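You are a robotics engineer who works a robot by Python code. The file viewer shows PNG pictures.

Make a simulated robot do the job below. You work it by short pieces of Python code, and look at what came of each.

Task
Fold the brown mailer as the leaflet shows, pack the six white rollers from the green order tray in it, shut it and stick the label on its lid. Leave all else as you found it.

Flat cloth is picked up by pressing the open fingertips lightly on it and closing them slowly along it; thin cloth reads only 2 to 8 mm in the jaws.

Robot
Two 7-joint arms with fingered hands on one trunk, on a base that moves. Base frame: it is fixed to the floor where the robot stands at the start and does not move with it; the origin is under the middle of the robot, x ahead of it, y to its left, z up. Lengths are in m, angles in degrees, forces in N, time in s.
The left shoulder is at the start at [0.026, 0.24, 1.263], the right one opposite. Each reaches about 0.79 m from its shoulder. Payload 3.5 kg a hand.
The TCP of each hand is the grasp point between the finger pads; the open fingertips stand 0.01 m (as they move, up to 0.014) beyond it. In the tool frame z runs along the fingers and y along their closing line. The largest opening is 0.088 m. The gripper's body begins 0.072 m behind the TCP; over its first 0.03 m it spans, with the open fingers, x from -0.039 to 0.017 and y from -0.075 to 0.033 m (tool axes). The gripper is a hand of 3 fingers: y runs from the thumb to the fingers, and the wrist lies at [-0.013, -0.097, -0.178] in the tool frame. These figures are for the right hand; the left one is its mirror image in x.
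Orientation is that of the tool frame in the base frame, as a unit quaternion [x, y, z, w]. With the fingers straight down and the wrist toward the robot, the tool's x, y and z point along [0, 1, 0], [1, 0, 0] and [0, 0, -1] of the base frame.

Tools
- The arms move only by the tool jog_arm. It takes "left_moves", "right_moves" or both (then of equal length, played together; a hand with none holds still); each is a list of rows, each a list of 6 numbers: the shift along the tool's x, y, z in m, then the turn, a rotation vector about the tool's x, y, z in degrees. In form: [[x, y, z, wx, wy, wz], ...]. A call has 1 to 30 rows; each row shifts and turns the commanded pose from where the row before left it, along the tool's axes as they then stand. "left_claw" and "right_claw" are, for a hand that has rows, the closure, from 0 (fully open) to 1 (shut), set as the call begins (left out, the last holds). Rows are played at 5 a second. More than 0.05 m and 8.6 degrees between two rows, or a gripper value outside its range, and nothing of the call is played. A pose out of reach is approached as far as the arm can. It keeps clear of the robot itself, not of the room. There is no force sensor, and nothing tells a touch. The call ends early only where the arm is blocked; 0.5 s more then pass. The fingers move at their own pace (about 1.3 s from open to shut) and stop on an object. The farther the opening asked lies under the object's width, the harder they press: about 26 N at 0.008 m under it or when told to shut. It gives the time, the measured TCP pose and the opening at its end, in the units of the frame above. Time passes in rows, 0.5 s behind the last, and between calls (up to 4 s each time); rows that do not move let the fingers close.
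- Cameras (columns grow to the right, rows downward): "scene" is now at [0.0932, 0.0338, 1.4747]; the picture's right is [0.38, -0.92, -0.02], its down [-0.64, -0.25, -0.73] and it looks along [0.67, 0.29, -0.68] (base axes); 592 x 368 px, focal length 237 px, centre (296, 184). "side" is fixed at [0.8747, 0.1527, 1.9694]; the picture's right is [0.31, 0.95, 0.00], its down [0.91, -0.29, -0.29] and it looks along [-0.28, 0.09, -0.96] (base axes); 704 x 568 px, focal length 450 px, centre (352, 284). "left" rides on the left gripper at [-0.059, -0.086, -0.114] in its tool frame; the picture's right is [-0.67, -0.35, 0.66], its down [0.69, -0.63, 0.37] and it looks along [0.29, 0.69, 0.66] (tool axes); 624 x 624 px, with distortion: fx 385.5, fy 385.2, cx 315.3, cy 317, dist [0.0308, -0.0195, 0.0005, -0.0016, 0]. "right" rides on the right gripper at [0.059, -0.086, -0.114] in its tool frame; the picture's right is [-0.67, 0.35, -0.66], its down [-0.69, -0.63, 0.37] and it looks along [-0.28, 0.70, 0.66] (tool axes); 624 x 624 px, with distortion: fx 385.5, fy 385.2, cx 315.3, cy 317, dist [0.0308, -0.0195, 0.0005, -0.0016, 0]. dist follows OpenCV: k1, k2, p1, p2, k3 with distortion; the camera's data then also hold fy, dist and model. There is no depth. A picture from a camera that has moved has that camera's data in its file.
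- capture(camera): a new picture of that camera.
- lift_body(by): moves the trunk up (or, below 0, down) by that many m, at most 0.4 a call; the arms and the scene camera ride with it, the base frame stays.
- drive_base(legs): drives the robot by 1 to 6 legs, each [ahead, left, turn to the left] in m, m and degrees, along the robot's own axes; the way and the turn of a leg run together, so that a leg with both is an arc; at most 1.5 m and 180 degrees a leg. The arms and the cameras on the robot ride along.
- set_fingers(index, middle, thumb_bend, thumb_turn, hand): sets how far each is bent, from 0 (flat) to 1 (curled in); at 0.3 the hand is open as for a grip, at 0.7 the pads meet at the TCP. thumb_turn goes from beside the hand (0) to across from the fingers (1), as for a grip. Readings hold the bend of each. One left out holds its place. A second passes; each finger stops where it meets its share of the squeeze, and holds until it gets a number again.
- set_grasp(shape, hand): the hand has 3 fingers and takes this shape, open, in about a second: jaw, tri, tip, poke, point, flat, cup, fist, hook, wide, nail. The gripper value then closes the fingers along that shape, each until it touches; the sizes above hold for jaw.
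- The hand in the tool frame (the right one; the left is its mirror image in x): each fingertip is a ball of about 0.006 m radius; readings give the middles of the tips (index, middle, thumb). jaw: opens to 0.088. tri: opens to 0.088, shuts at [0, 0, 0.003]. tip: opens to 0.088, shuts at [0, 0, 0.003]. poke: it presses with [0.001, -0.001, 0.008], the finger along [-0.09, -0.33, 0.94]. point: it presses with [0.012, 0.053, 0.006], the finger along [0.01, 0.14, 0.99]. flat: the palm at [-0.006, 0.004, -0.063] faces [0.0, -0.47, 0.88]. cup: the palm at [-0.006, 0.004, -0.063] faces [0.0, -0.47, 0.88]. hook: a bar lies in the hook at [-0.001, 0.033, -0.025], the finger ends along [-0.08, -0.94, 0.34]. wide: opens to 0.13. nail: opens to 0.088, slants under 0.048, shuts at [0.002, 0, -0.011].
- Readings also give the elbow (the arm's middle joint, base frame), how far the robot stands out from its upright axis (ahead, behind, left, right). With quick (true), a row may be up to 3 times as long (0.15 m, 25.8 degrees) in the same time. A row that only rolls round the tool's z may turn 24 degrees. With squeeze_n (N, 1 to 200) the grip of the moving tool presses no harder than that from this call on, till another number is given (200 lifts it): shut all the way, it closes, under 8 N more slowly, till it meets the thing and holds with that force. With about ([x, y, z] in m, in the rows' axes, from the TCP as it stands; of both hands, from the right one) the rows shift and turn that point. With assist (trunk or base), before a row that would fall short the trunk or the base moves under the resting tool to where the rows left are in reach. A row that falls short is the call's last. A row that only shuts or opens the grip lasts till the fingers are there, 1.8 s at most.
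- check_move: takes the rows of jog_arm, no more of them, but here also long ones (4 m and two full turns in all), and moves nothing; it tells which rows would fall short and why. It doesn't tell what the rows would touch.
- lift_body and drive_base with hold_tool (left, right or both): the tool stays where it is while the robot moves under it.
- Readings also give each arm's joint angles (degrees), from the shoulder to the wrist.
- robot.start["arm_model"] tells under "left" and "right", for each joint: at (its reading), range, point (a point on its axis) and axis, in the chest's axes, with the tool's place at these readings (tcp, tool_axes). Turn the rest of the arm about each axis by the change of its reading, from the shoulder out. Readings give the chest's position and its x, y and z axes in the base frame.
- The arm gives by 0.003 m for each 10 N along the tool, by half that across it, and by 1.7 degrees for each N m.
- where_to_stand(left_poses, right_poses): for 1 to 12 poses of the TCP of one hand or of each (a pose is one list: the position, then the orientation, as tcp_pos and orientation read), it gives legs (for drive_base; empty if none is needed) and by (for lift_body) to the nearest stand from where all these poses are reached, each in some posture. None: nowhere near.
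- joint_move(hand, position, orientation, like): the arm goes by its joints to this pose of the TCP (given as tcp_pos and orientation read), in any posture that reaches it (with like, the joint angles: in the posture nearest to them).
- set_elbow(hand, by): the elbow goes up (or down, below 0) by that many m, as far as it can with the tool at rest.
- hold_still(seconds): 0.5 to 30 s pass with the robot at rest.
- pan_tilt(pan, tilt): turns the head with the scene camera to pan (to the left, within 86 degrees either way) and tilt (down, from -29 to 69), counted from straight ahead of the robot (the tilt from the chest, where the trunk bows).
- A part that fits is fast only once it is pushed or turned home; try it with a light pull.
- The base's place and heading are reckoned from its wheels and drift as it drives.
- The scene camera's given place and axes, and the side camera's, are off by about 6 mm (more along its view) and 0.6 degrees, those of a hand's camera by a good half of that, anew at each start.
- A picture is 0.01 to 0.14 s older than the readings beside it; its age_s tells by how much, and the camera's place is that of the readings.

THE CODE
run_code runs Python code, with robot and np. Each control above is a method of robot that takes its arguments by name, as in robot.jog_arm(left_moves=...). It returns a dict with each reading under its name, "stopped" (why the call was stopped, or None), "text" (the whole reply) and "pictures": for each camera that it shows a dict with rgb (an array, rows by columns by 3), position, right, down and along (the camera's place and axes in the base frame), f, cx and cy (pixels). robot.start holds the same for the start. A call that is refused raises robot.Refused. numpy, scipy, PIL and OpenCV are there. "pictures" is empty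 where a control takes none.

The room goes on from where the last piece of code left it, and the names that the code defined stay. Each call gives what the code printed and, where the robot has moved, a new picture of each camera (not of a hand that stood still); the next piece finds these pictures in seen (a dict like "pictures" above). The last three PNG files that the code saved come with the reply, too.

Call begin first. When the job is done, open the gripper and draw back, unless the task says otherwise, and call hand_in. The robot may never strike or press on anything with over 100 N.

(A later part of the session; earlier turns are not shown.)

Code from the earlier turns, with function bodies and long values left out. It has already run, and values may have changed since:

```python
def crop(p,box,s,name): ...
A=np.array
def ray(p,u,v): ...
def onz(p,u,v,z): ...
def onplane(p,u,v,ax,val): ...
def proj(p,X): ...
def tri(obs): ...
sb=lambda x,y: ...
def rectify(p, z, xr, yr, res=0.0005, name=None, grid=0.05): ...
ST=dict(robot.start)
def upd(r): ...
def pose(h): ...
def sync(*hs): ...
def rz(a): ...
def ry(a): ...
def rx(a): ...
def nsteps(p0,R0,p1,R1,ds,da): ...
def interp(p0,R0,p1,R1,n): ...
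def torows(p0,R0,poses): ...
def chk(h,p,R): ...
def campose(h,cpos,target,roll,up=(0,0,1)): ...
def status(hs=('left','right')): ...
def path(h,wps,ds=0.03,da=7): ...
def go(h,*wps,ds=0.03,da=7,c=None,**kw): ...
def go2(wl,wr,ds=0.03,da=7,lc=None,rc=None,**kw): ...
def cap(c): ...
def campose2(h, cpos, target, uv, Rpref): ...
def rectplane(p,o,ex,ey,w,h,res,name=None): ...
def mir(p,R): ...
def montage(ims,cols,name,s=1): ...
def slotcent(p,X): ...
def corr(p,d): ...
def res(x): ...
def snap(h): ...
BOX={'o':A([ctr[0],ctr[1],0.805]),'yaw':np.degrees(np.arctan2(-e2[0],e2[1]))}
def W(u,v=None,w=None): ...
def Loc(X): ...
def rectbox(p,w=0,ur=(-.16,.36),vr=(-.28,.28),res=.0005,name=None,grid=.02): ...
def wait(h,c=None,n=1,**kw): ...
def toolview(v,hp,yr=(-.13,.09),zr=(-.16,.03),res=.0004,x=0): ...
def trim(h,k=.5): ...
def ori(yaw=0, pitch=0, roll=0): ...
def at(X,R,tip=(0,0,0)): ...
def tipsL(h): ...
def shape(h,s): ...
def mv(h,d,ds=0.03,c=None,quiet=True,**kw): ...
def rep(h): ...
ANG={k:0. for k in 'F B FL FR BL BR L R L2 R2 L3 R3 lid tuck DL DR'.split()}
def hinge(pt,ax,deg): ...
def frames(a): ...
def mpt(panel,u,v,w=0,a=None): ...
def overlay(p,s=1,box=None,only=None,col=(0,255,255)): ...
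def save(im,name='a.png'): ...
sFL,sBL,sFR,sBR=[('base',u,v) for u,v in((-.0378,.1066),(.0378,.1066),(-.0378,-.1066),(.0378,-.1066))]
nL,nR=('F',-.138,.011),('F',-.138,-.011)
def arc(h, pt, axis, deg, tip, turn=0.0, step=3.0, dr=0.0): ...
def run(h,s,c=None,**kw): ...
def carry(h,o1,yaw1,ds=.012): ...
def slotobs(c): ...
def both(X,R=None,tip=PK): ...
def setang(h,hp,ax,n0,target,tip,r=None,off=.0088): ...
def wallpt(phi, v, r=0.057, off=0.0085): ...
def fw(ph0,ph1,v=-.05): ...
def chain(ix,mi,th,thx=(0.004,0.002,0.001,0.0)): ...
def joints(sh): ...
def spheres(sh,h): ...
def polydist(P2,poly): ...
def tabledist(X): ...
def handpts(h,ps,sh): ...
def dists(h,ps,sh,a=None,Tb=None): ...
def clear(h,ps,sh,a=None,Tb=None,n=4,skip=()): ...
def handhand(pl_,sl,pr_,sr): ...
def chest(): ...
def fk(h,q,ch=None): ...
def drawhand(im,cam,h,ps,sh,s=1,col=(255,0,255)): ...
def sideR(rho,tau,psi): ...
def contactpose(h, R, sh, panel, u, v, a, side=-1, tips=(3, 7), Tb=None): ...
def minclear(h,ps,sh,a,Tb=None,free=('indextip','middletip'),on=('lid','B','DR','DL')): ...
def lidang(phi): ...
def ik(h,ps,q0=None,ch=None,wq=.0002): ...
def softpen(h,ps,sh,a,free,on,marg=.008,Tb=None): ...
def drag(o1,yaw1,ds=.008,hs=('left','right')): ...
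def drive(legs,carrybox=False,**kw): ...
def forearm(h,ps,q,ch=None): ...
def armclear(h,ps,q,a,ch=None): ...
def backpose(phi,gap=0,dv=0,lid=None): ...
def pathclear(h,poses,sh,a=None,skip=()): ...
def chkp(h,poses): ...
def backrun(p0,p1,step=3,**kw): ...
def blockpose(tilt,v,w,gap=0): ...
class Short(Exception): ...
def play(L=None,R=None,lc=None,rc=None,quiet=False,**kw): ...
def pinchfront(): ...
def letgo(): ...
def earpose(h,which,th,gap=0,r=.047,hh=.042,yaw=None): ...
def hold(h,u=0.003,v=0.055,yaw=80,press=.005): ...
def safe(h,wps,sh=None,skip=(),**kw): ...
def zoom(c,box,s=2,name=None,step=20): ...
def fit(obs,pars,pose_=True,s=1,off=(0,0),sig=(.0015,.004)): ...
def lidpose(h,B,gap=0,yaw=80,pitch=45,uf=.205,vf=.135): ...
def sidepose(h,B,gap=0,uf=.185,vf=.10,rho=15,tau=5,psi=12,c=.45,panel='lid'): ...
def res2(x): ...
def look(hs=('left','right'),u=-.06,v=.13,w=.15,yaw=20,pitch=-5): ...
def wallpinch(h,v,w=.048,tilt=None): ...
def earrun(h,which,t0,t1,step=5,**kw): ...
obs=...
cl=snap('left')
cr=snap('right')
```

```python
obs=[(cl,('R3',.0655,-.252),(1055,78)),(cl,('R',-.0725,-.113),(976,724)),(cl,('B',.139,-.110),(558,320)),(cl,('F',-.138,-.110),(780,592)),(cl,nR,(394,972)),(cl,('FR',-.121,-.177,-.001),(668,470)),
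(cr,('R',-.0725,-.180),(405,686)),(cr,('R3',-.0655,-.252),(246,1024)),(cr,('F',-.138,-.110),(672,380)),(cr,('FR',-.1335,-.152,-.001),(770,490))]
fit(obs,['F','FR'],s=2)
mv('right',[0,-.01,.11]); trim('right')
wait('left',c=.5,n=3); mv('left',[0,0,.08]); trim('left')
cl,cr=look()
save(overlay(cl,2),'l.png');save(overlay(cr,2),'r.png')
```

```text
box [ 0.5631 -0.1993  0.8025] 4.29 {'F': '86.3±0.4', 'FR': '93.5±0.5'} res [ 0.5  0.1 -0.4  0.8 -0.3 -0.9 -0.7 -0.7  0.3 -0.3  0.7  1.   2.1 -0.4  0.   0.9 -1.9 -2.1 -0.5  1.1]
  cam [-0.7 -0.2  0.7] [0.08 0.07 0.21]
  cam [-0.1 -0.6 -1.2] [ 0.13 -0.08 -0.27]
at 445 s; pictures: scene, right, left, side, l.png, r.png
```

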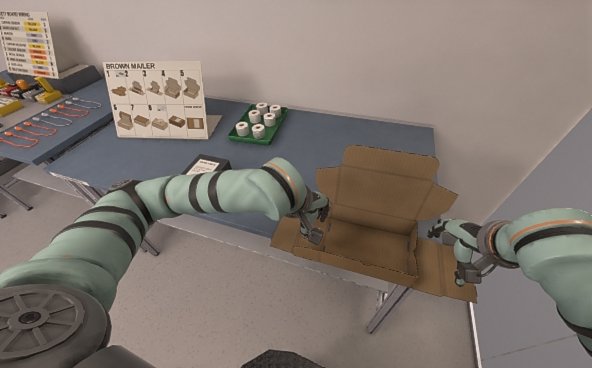

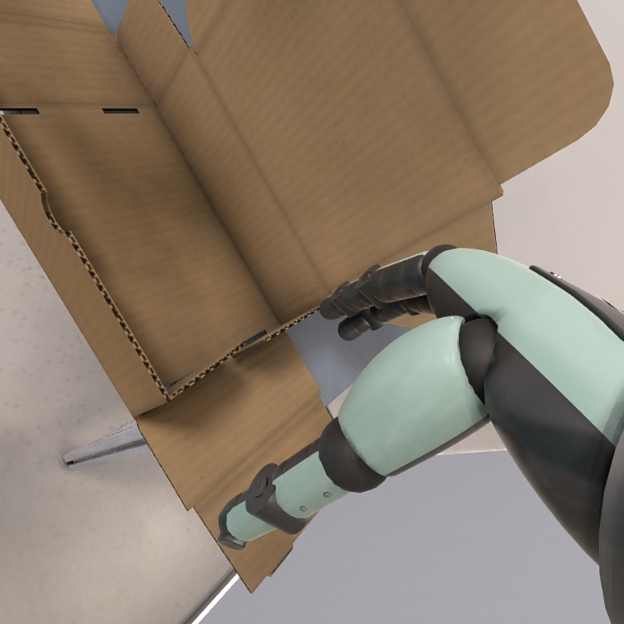

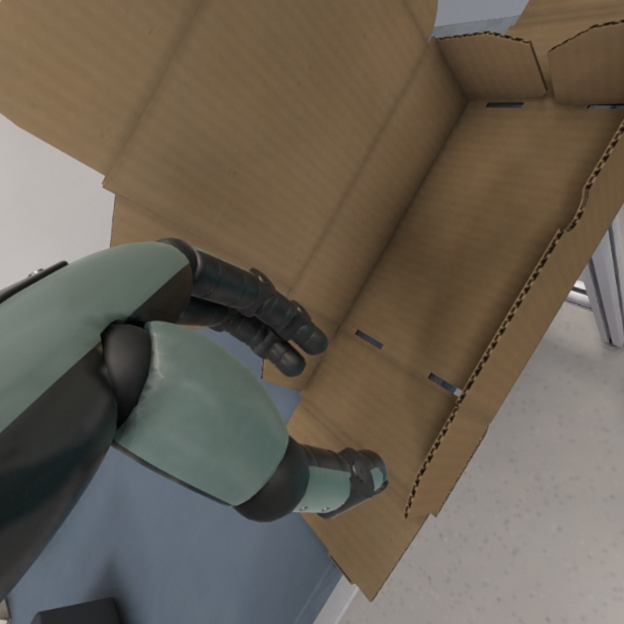

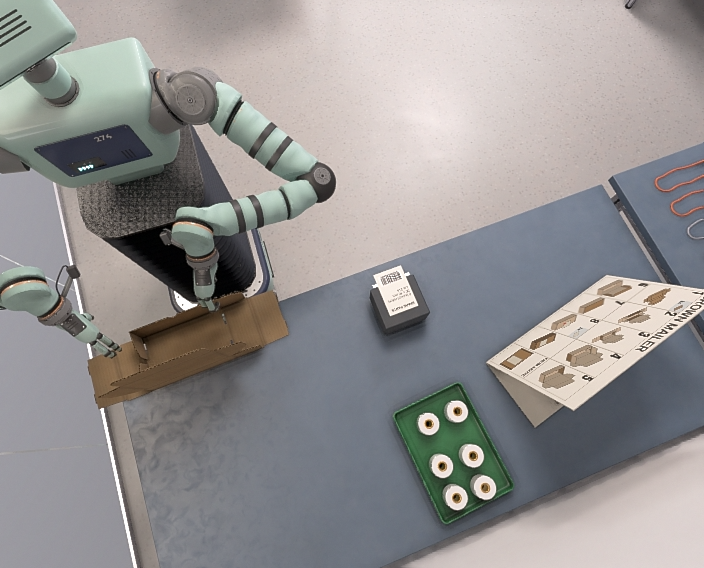

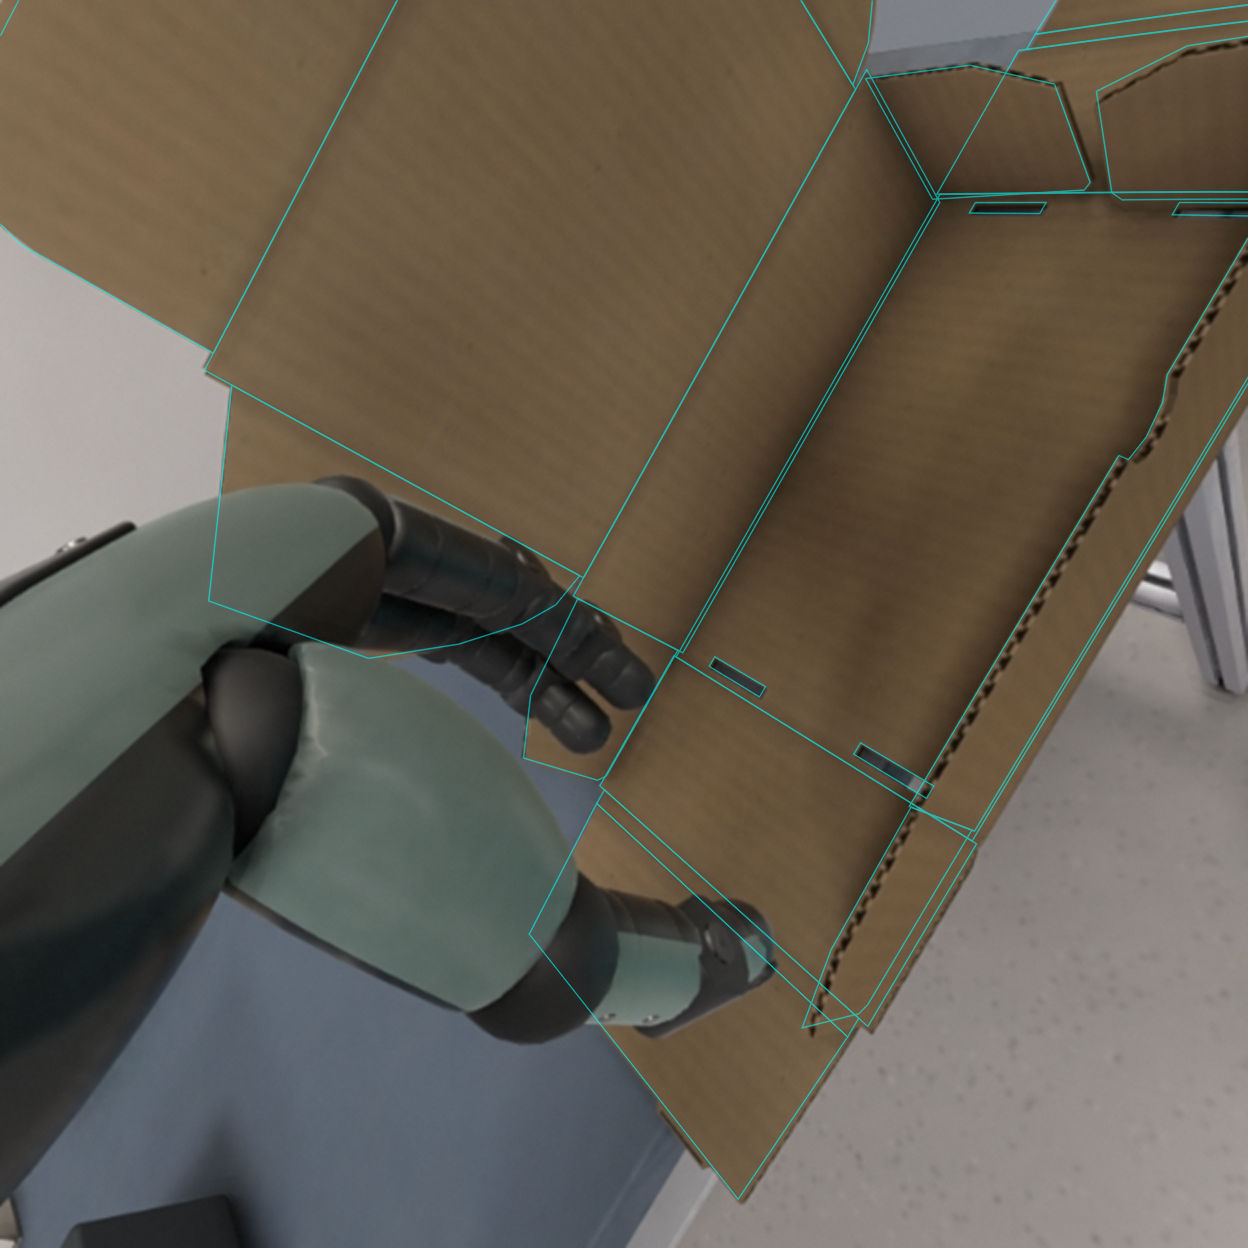

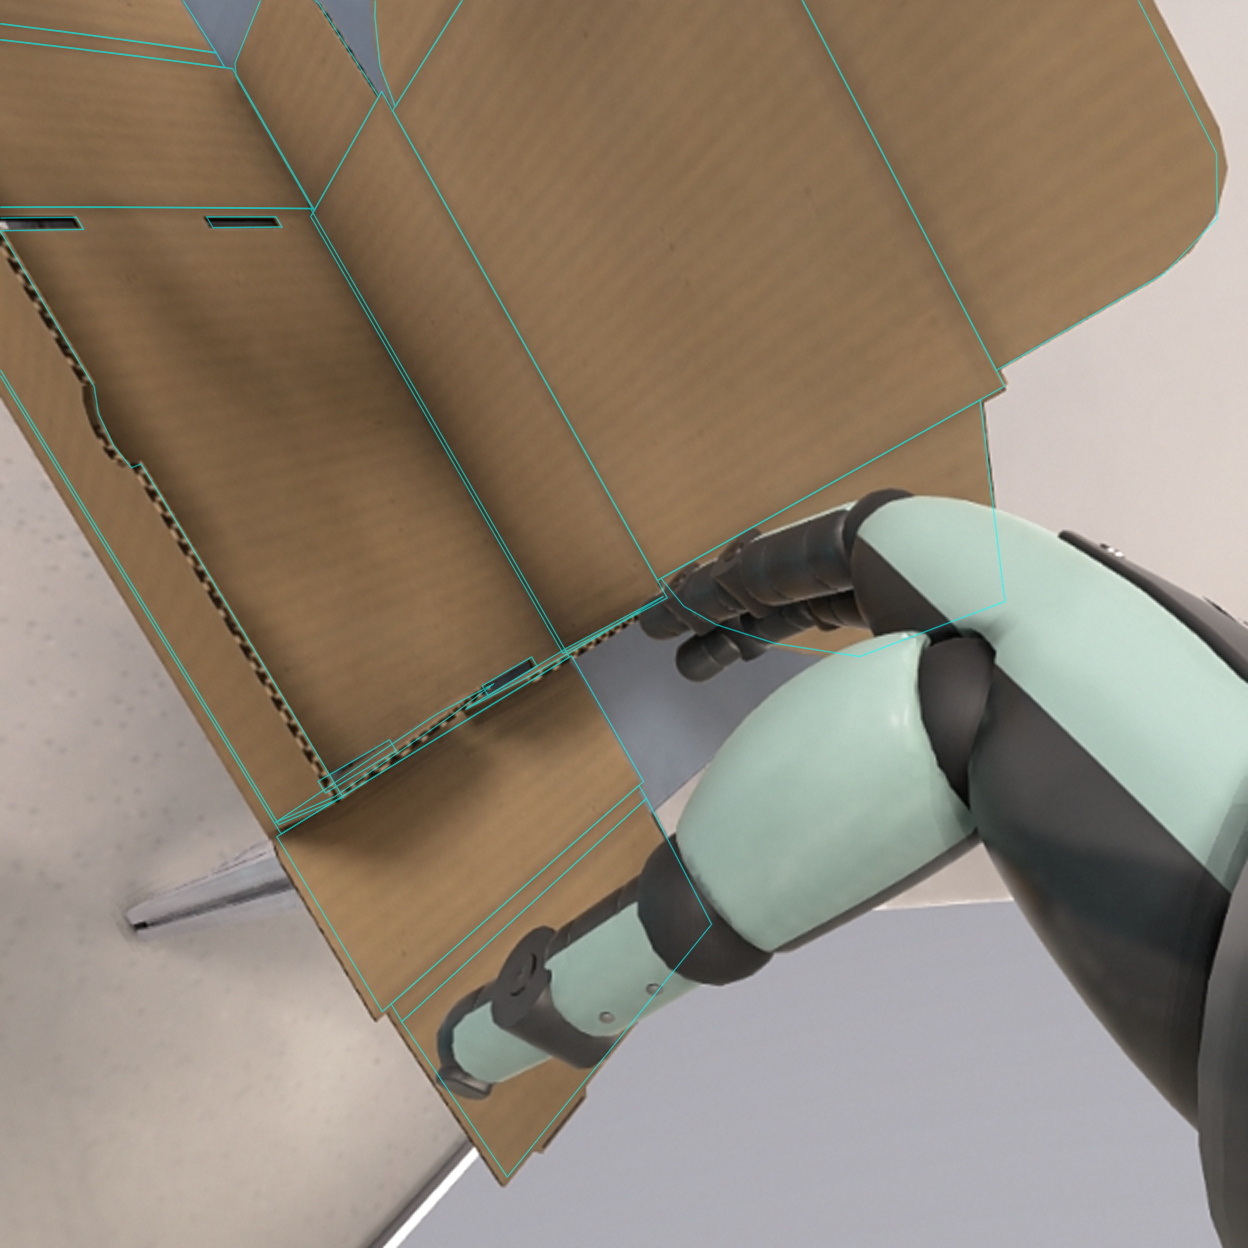

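```python
ANG['FR']=92; ANG['F']=85.8
ps,a=earpose('left','F',0,gap=.010,hh=.035)
up=(ps[0]+A([0,0,.10]),ps[1])
safe('left',[up],0.,c=0,quiet=True); trim('left')
print(chkp('left',path('left',[ps])+[earpose('left','F',t,hh=.035)[0] for t in range(0,131,8)]))
pr_=wallpinch('right',.062)
hi=(pr_[0]+A([0,0,.07]),pr_[1])
safe('right',[hi],.55,c=.55,quiet=True); trim('right')
safe('right',[pr_],.55,ds=.015,quiet=True)
wait('right',c=1,n=3,squeeze_n=26); rep('right')
safe('left',[ps],0.,ds=.02,quiet=True); rep('left')
cl=snap('left'); cr=snap('right')
save(overlay(cl,2),'l.png'); save(overlay(cr,2),'r.png')
```

```text
clear middletip-FL:65 at 7/9
every row is in reach
clear thumbtip-F:46 at 6/7
clear thumbtip-F:18 at 1/3
r cmd [-74.6  62.   46.7] err [0.5 0.1 0.6] tips [[-72.8, 66.7, 44.2], [-71.8, 52.3, 44.2], [-80.9, 61.6, 45.1]] bend [0.71, 0.71, 0.68, 1.0]
clear middle-FL:10 at 3/4
l cmd [-115.5  203.8   27.4] err [-0.7 -0.3  2.1] tips [[-109.2, 155.0, 34.0], [-94.4, 157.6, 33.1], [-129.6, 251.5, 21.3]] bend [0.31, 0.3, 0.36, 0.97]
at 460 s; pictures: scene, right, left, side, l.png, r.png
```

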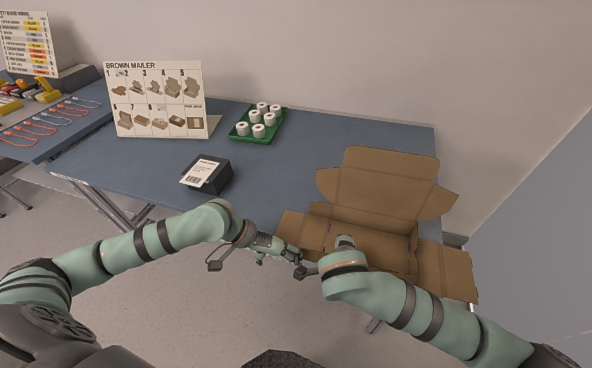

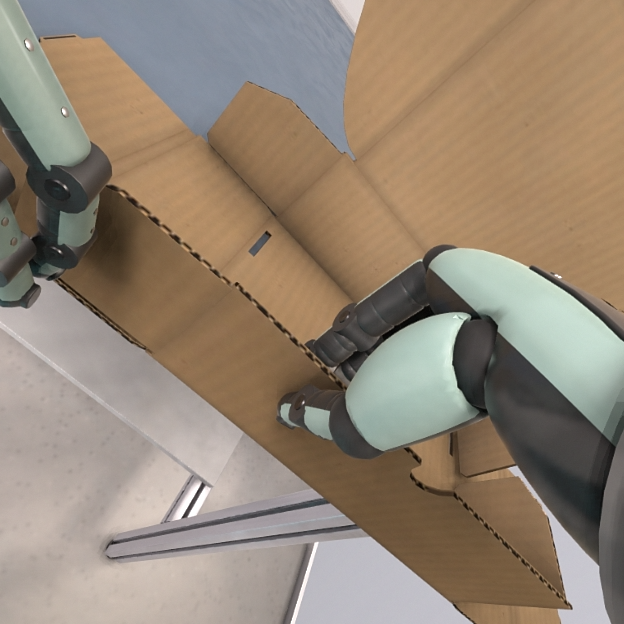

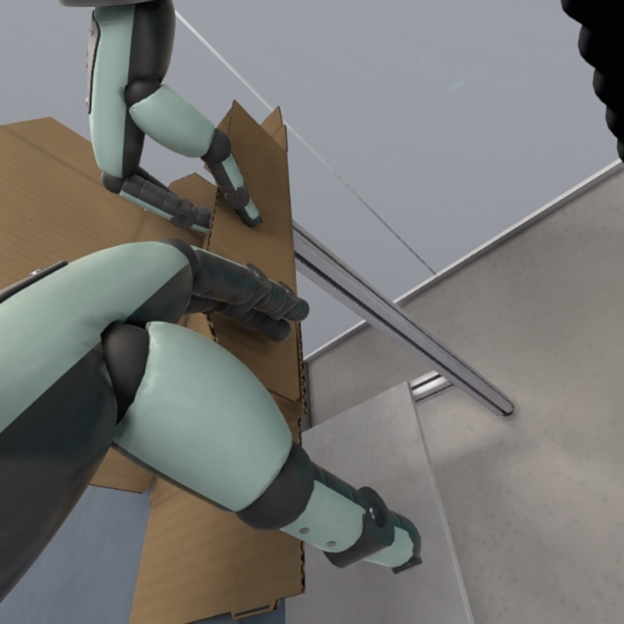

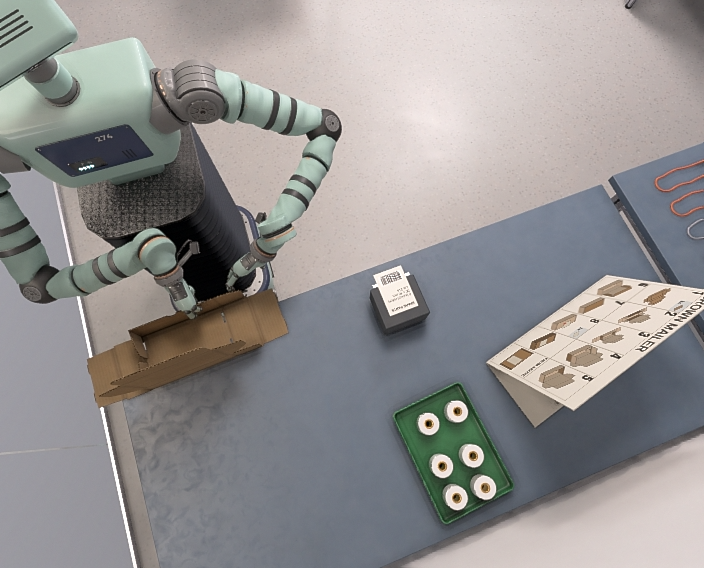

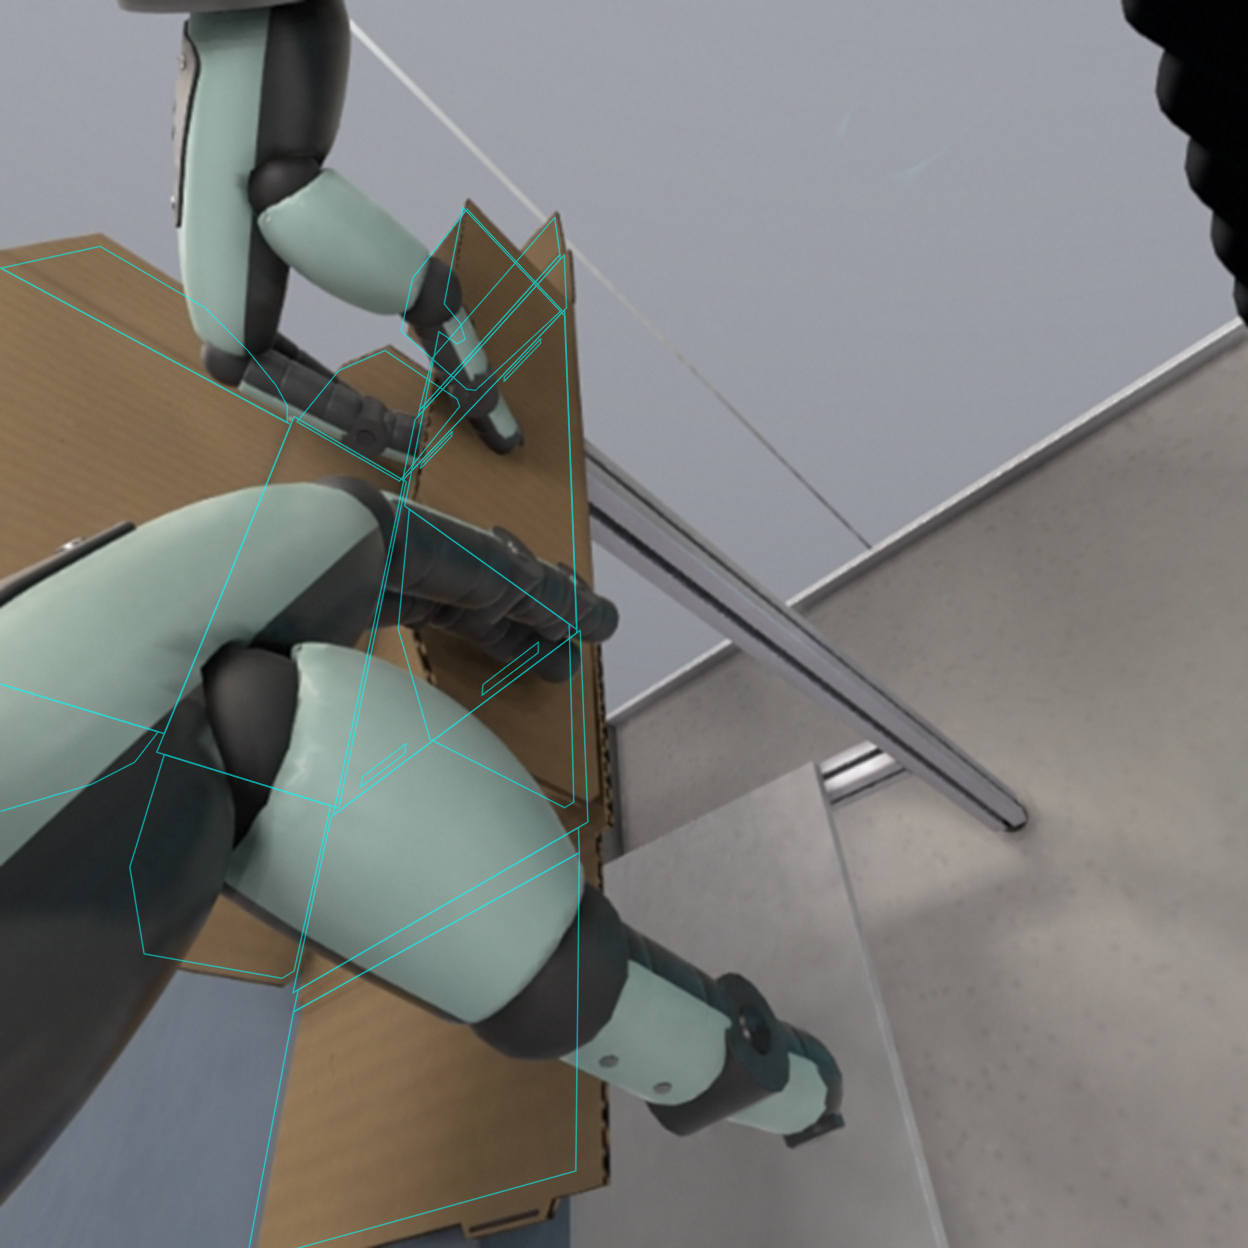

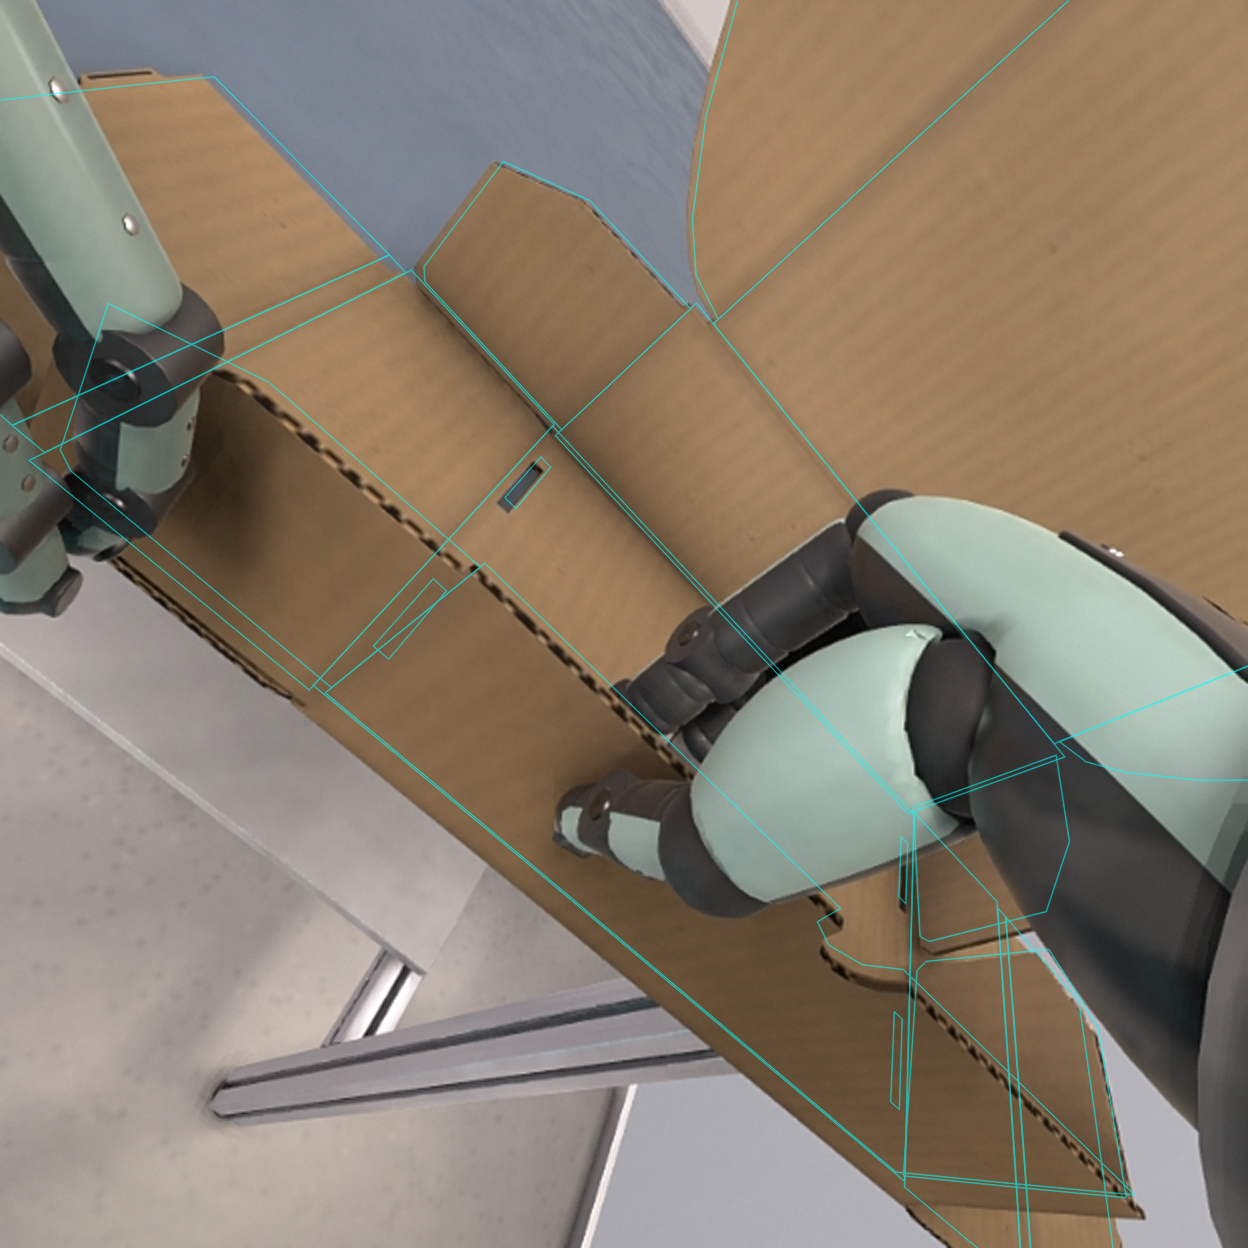

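```python
def pivot(pt,deg):
    c=W(pt); BOX['o']=c+rz(deg).apply(BOX['o']-c); BOX['yaw']+=deg
BOX['o']=W([-.0015,0,0])
earrun('left','F',0,50,hh=.035)
pivot([-.074,.062,0],-3.5)
earrun('left','F',50,115,hh=.035); ANG['FL']=115
cl=snap('left'); cr=snap('right')
save(overlay(cl,2),'l.png'); save(overlay(cr,2),'r.png')
```

```text
at 469 s; pictures: scene, left, side, l.png, r.png
```

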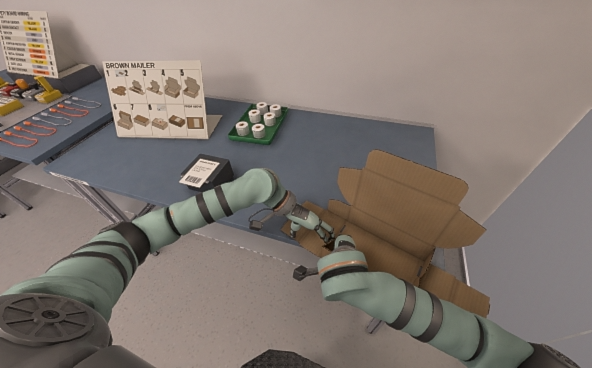

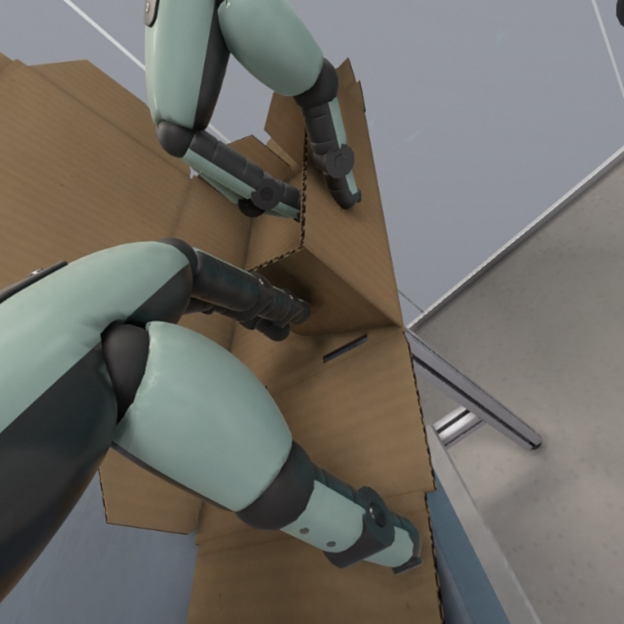

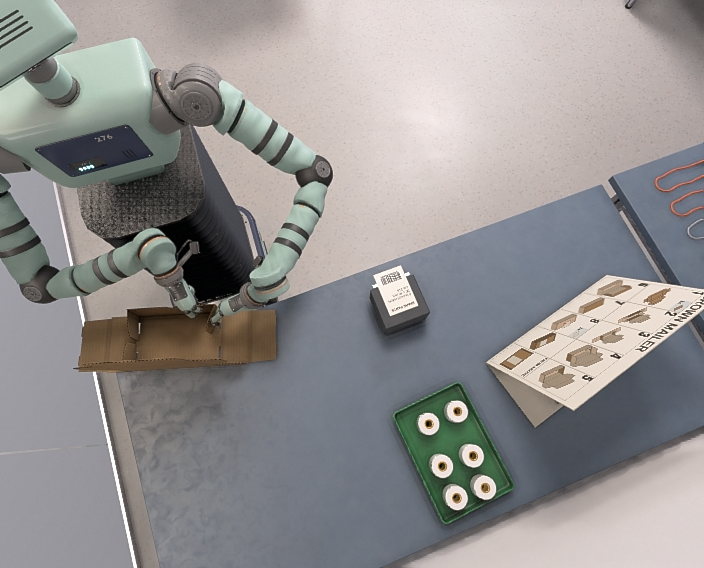

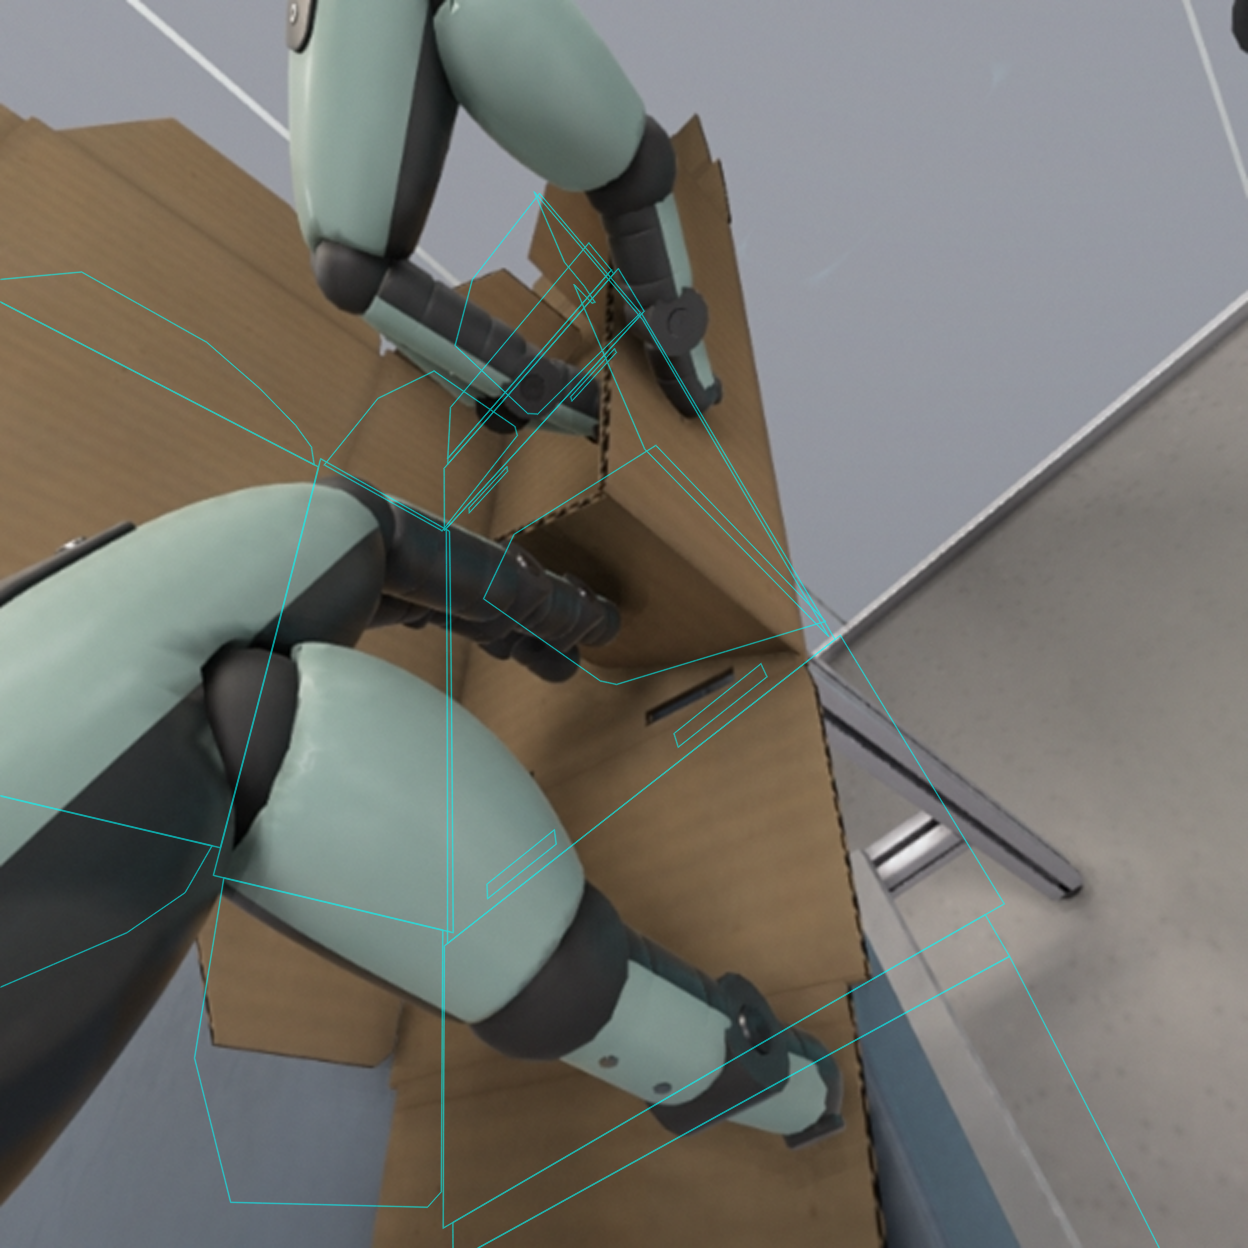

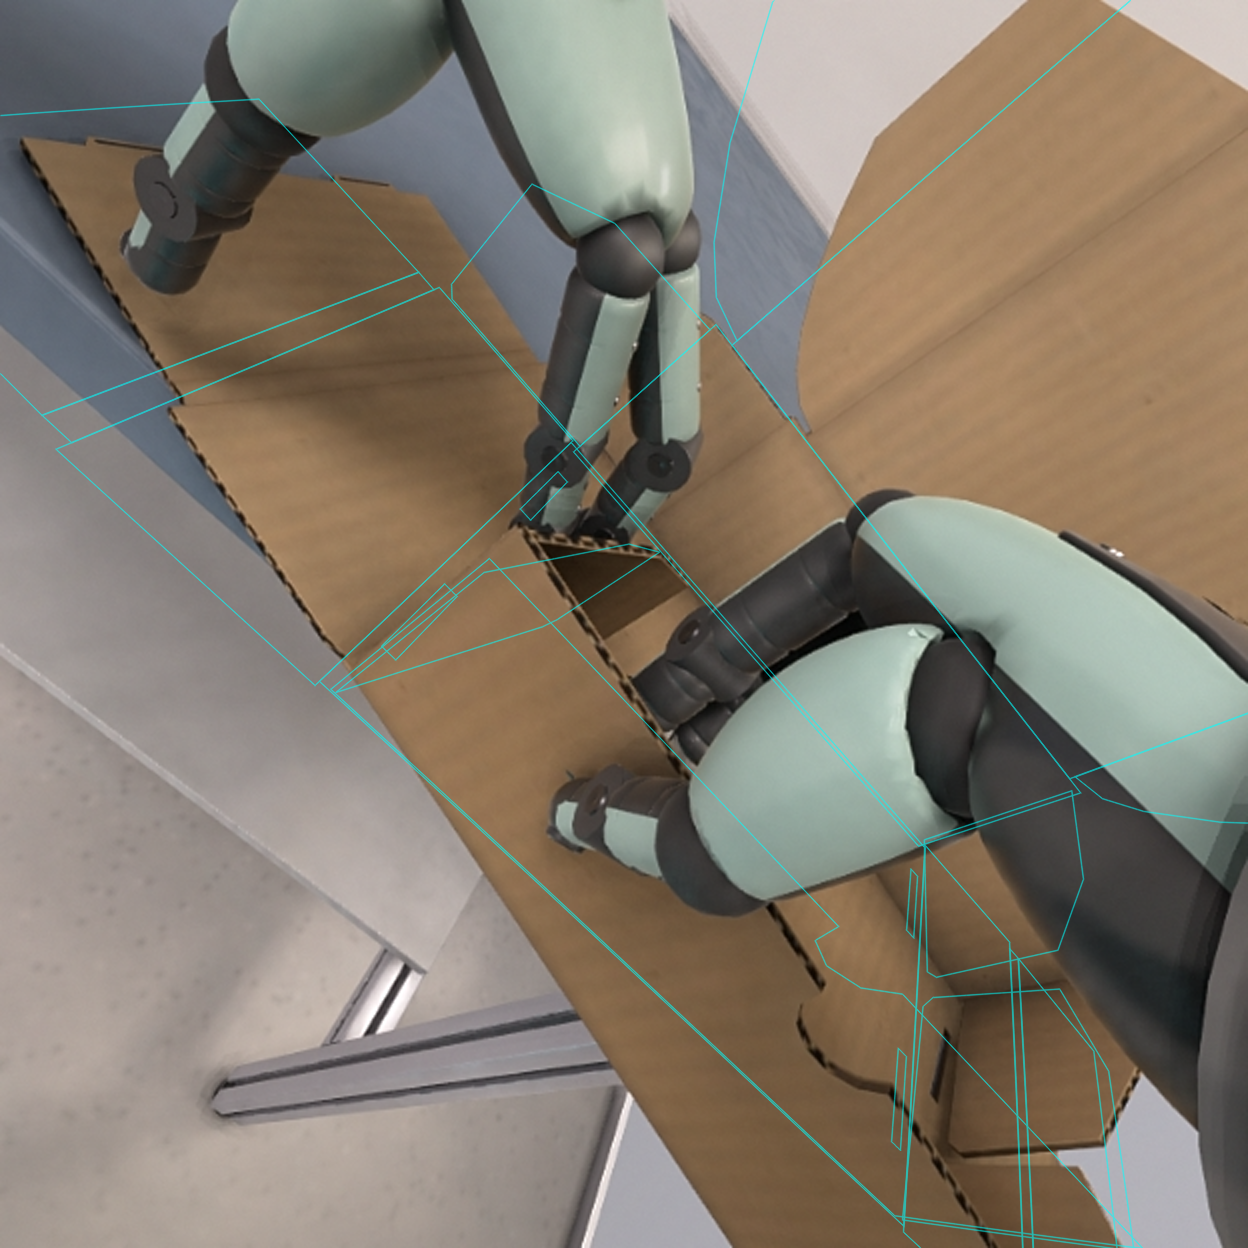

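```python
pivot([-.074,.062,0],-15)
obs=[(cr,('L3',-.0655,.252),(24,139)),(cr,('L3',.0655,.252),(430,197)),(cr,('L',-.0725,.18),(172,410)),(cr,('F',-.138,.110),(527,530)),(cr,('B',.139,.110),(795,420)),(cr,nL,(824,988)),(cr,nR,(892,1092)),(cr,('FL',-.121,.177),(662,553)),(cr,sFR,(941,1065)),
(cl,sFL,(690,696)),(cl,('F',-.138,.110),(601,495)),(cl,('R3',-.0655,-.252),(697,116)),(cl,('BL',.121,.177),(212,1045)),(cl,('L',-.0725,.18),(866,980))]
fit(obs,['F','FL','B'],s=2)
rep('left');rep('right'); print(ST['right_grip_width'])
save(overlay(cl,2),'l.png'); save(overlay(cr,2),'r.png')
```

```text
box [ 0.5523 -0.2203  0.8025] -10.95 {'F': '78.3±0.3', 'FL': '106.8±0.6', 'B': '91.5±1.4'} res [ -2.4   7.4 -11.7 -14.5  14.3   6.7  -3.1  12.2  -7.9 -16.9   1.2 -12.1  -1.6 -22.2  20.8  -9.  -18.3  50.8  -5.9   5.4  12.4 -10.1  -7.1   5.5   4.1   5.5
  -8.4  -0.4]
  cam [-1.2 -7.  -3.1] [-2.13  0.23  1.08]
  cam [ 1.2 -3.9  5.7] [-1.85 -1.6  -0.56]
l cmd [-61.1 155.   32.8] err [ 0.4 -0.4  0.2] tips [[-50.6, 107.6, 36.7], [-37.0, 110.4, 37.0], [-76.2, 202.0, 24.3]] bend [0.31, 0.3, 0.36, 0.97]
r cmd [-81.7  62.9  46.7] err [ 0.5 -0.   0.6] tips [[-79.3, 68.7, 45.3], [-79.5, 53.8, 45.9], [-89.3, 62.0, 43.9]] bend [0.7, 0.72, 0.68, 1.0]
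0.0
at 469 s; pictures: l.png, r.png
```

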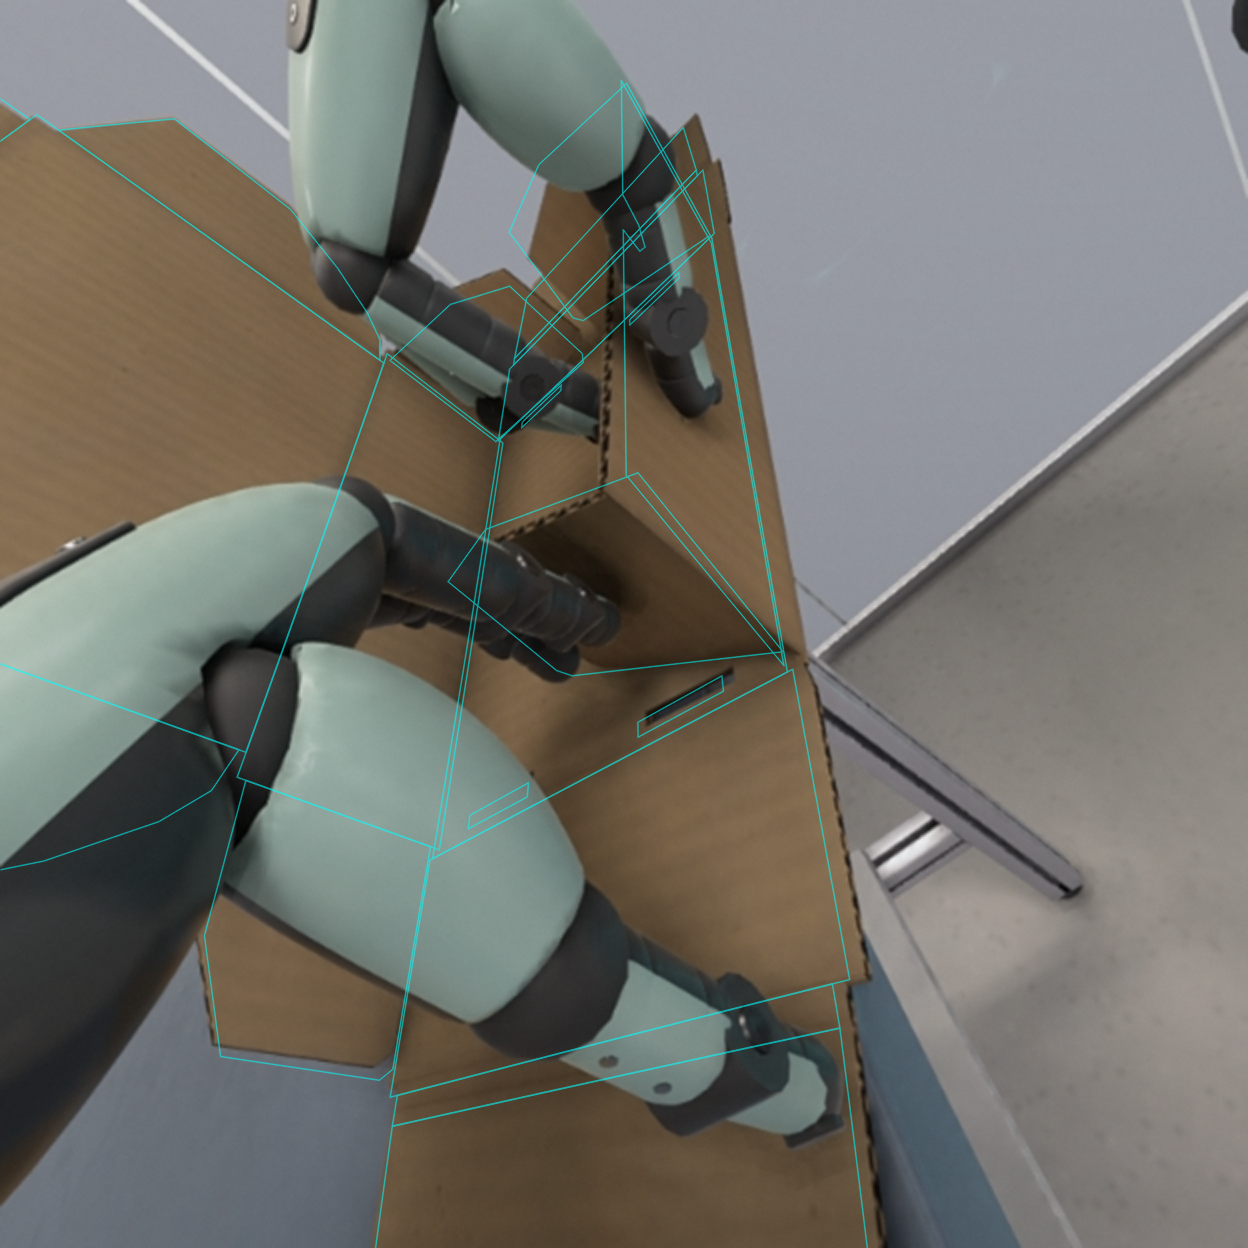

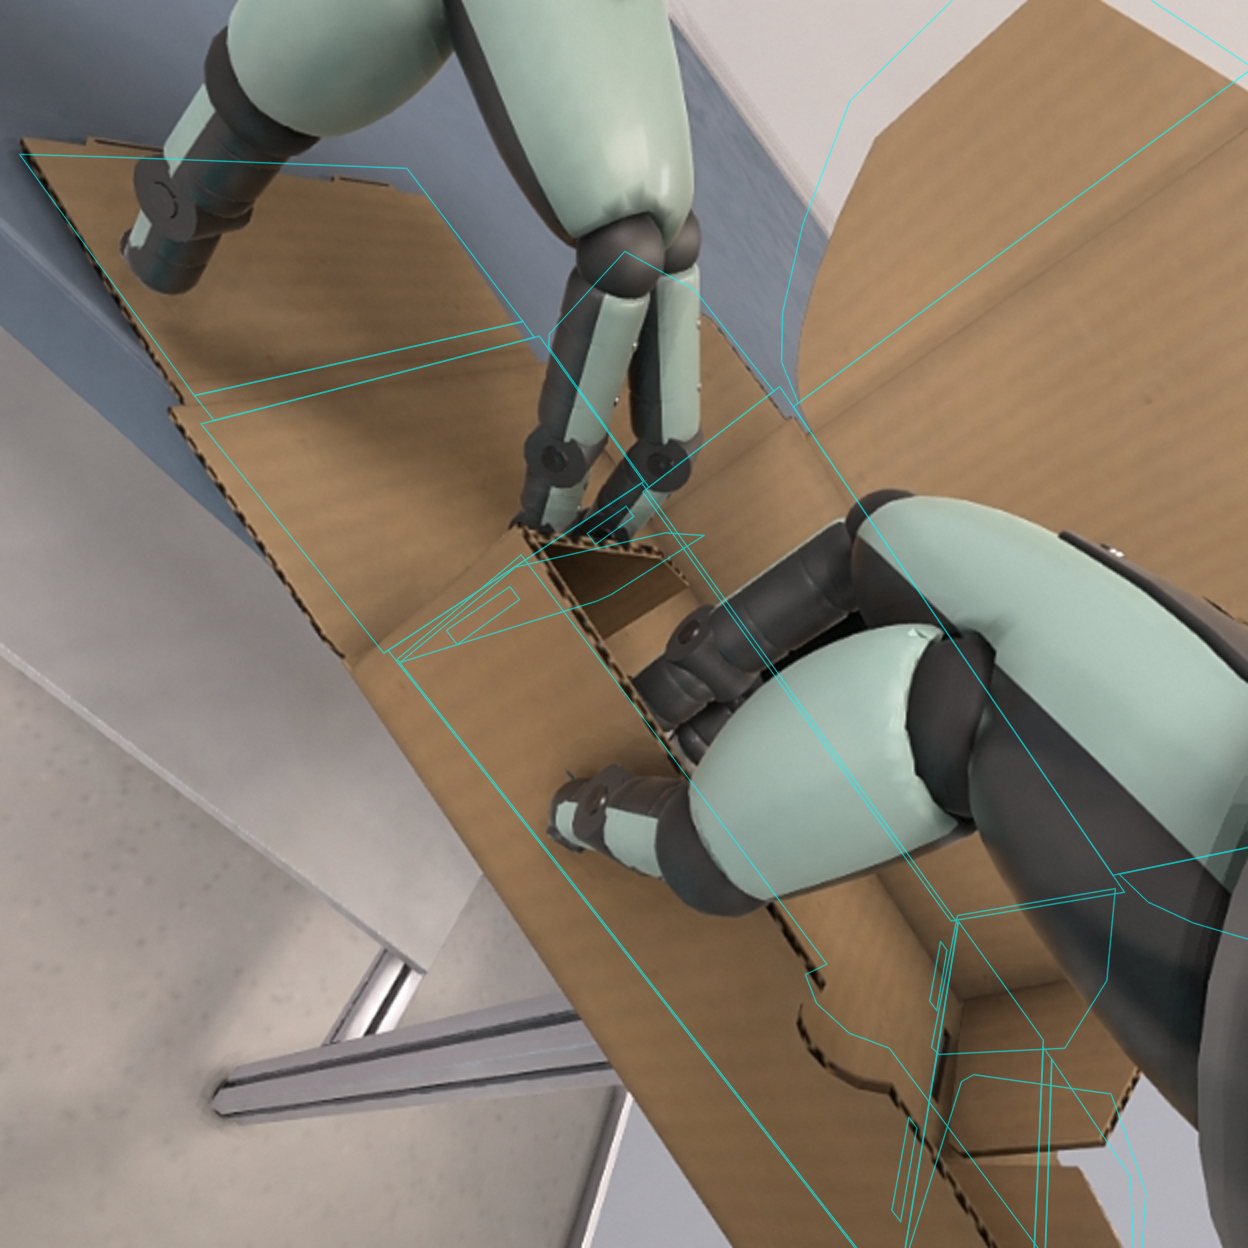

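```python
cl=snap('left'); cr=snap('right'); ANG['B']=87; ANG['F']=86
obs=[(cr,('L3',-.0655,.252),(24,139)),(cr,('L3',.0655,.252),(430,197)),(cr,('L',-.0725,.18),(172,410)),(cr,('F',-.138,.110),(527,530)),(cr,('B',.139,.110),(795,420)),(cr,nL,(824,988)),(cr,nR,(892,1092)),(cr,('FL',-.1335,.152),(662,553)),(cr,sBR,(941,1065)),
(cl,sFL,(690,696)),(cl,('F',-.138,.110),(601,495)),(cl,('R3',-.0655,-.252),(697,116)),(cl,('BL',.121,.177),(212,1045)),(cl,('L',-.0725,.18),(866,980))]
fit(obs,['F','FL','B'],s=2)
save(overlay(cl,2),'l.png'); save(overlay(cr,2),'r.png')
```

```text
box [ 0.5347 -0.2184  0.8025] -14.28 {'F': '88.1±0.4', 'FL': '110.0±0.8', 'B': '86.7±1.8'} res [-0.3 -0.1 -0.6 -1.1  1.6  1.  -0.7 -0.1  0.4 -1.   0.6  0.6 -0.7 -1.1 -1.2  0.4  0.5  1.   0.   2.1 -0.5 -0.8  0.9 -0.3  0.6  0.2 -0.2 -0.9]
  cam [-2.2 -0.4  1.1] [ 0.15  0.05 -0.14]
  cam [ 0.2 -0.9  1.2] [0.05 0.2  0.02]
at 471 s; pictures: l.png, r.png
```

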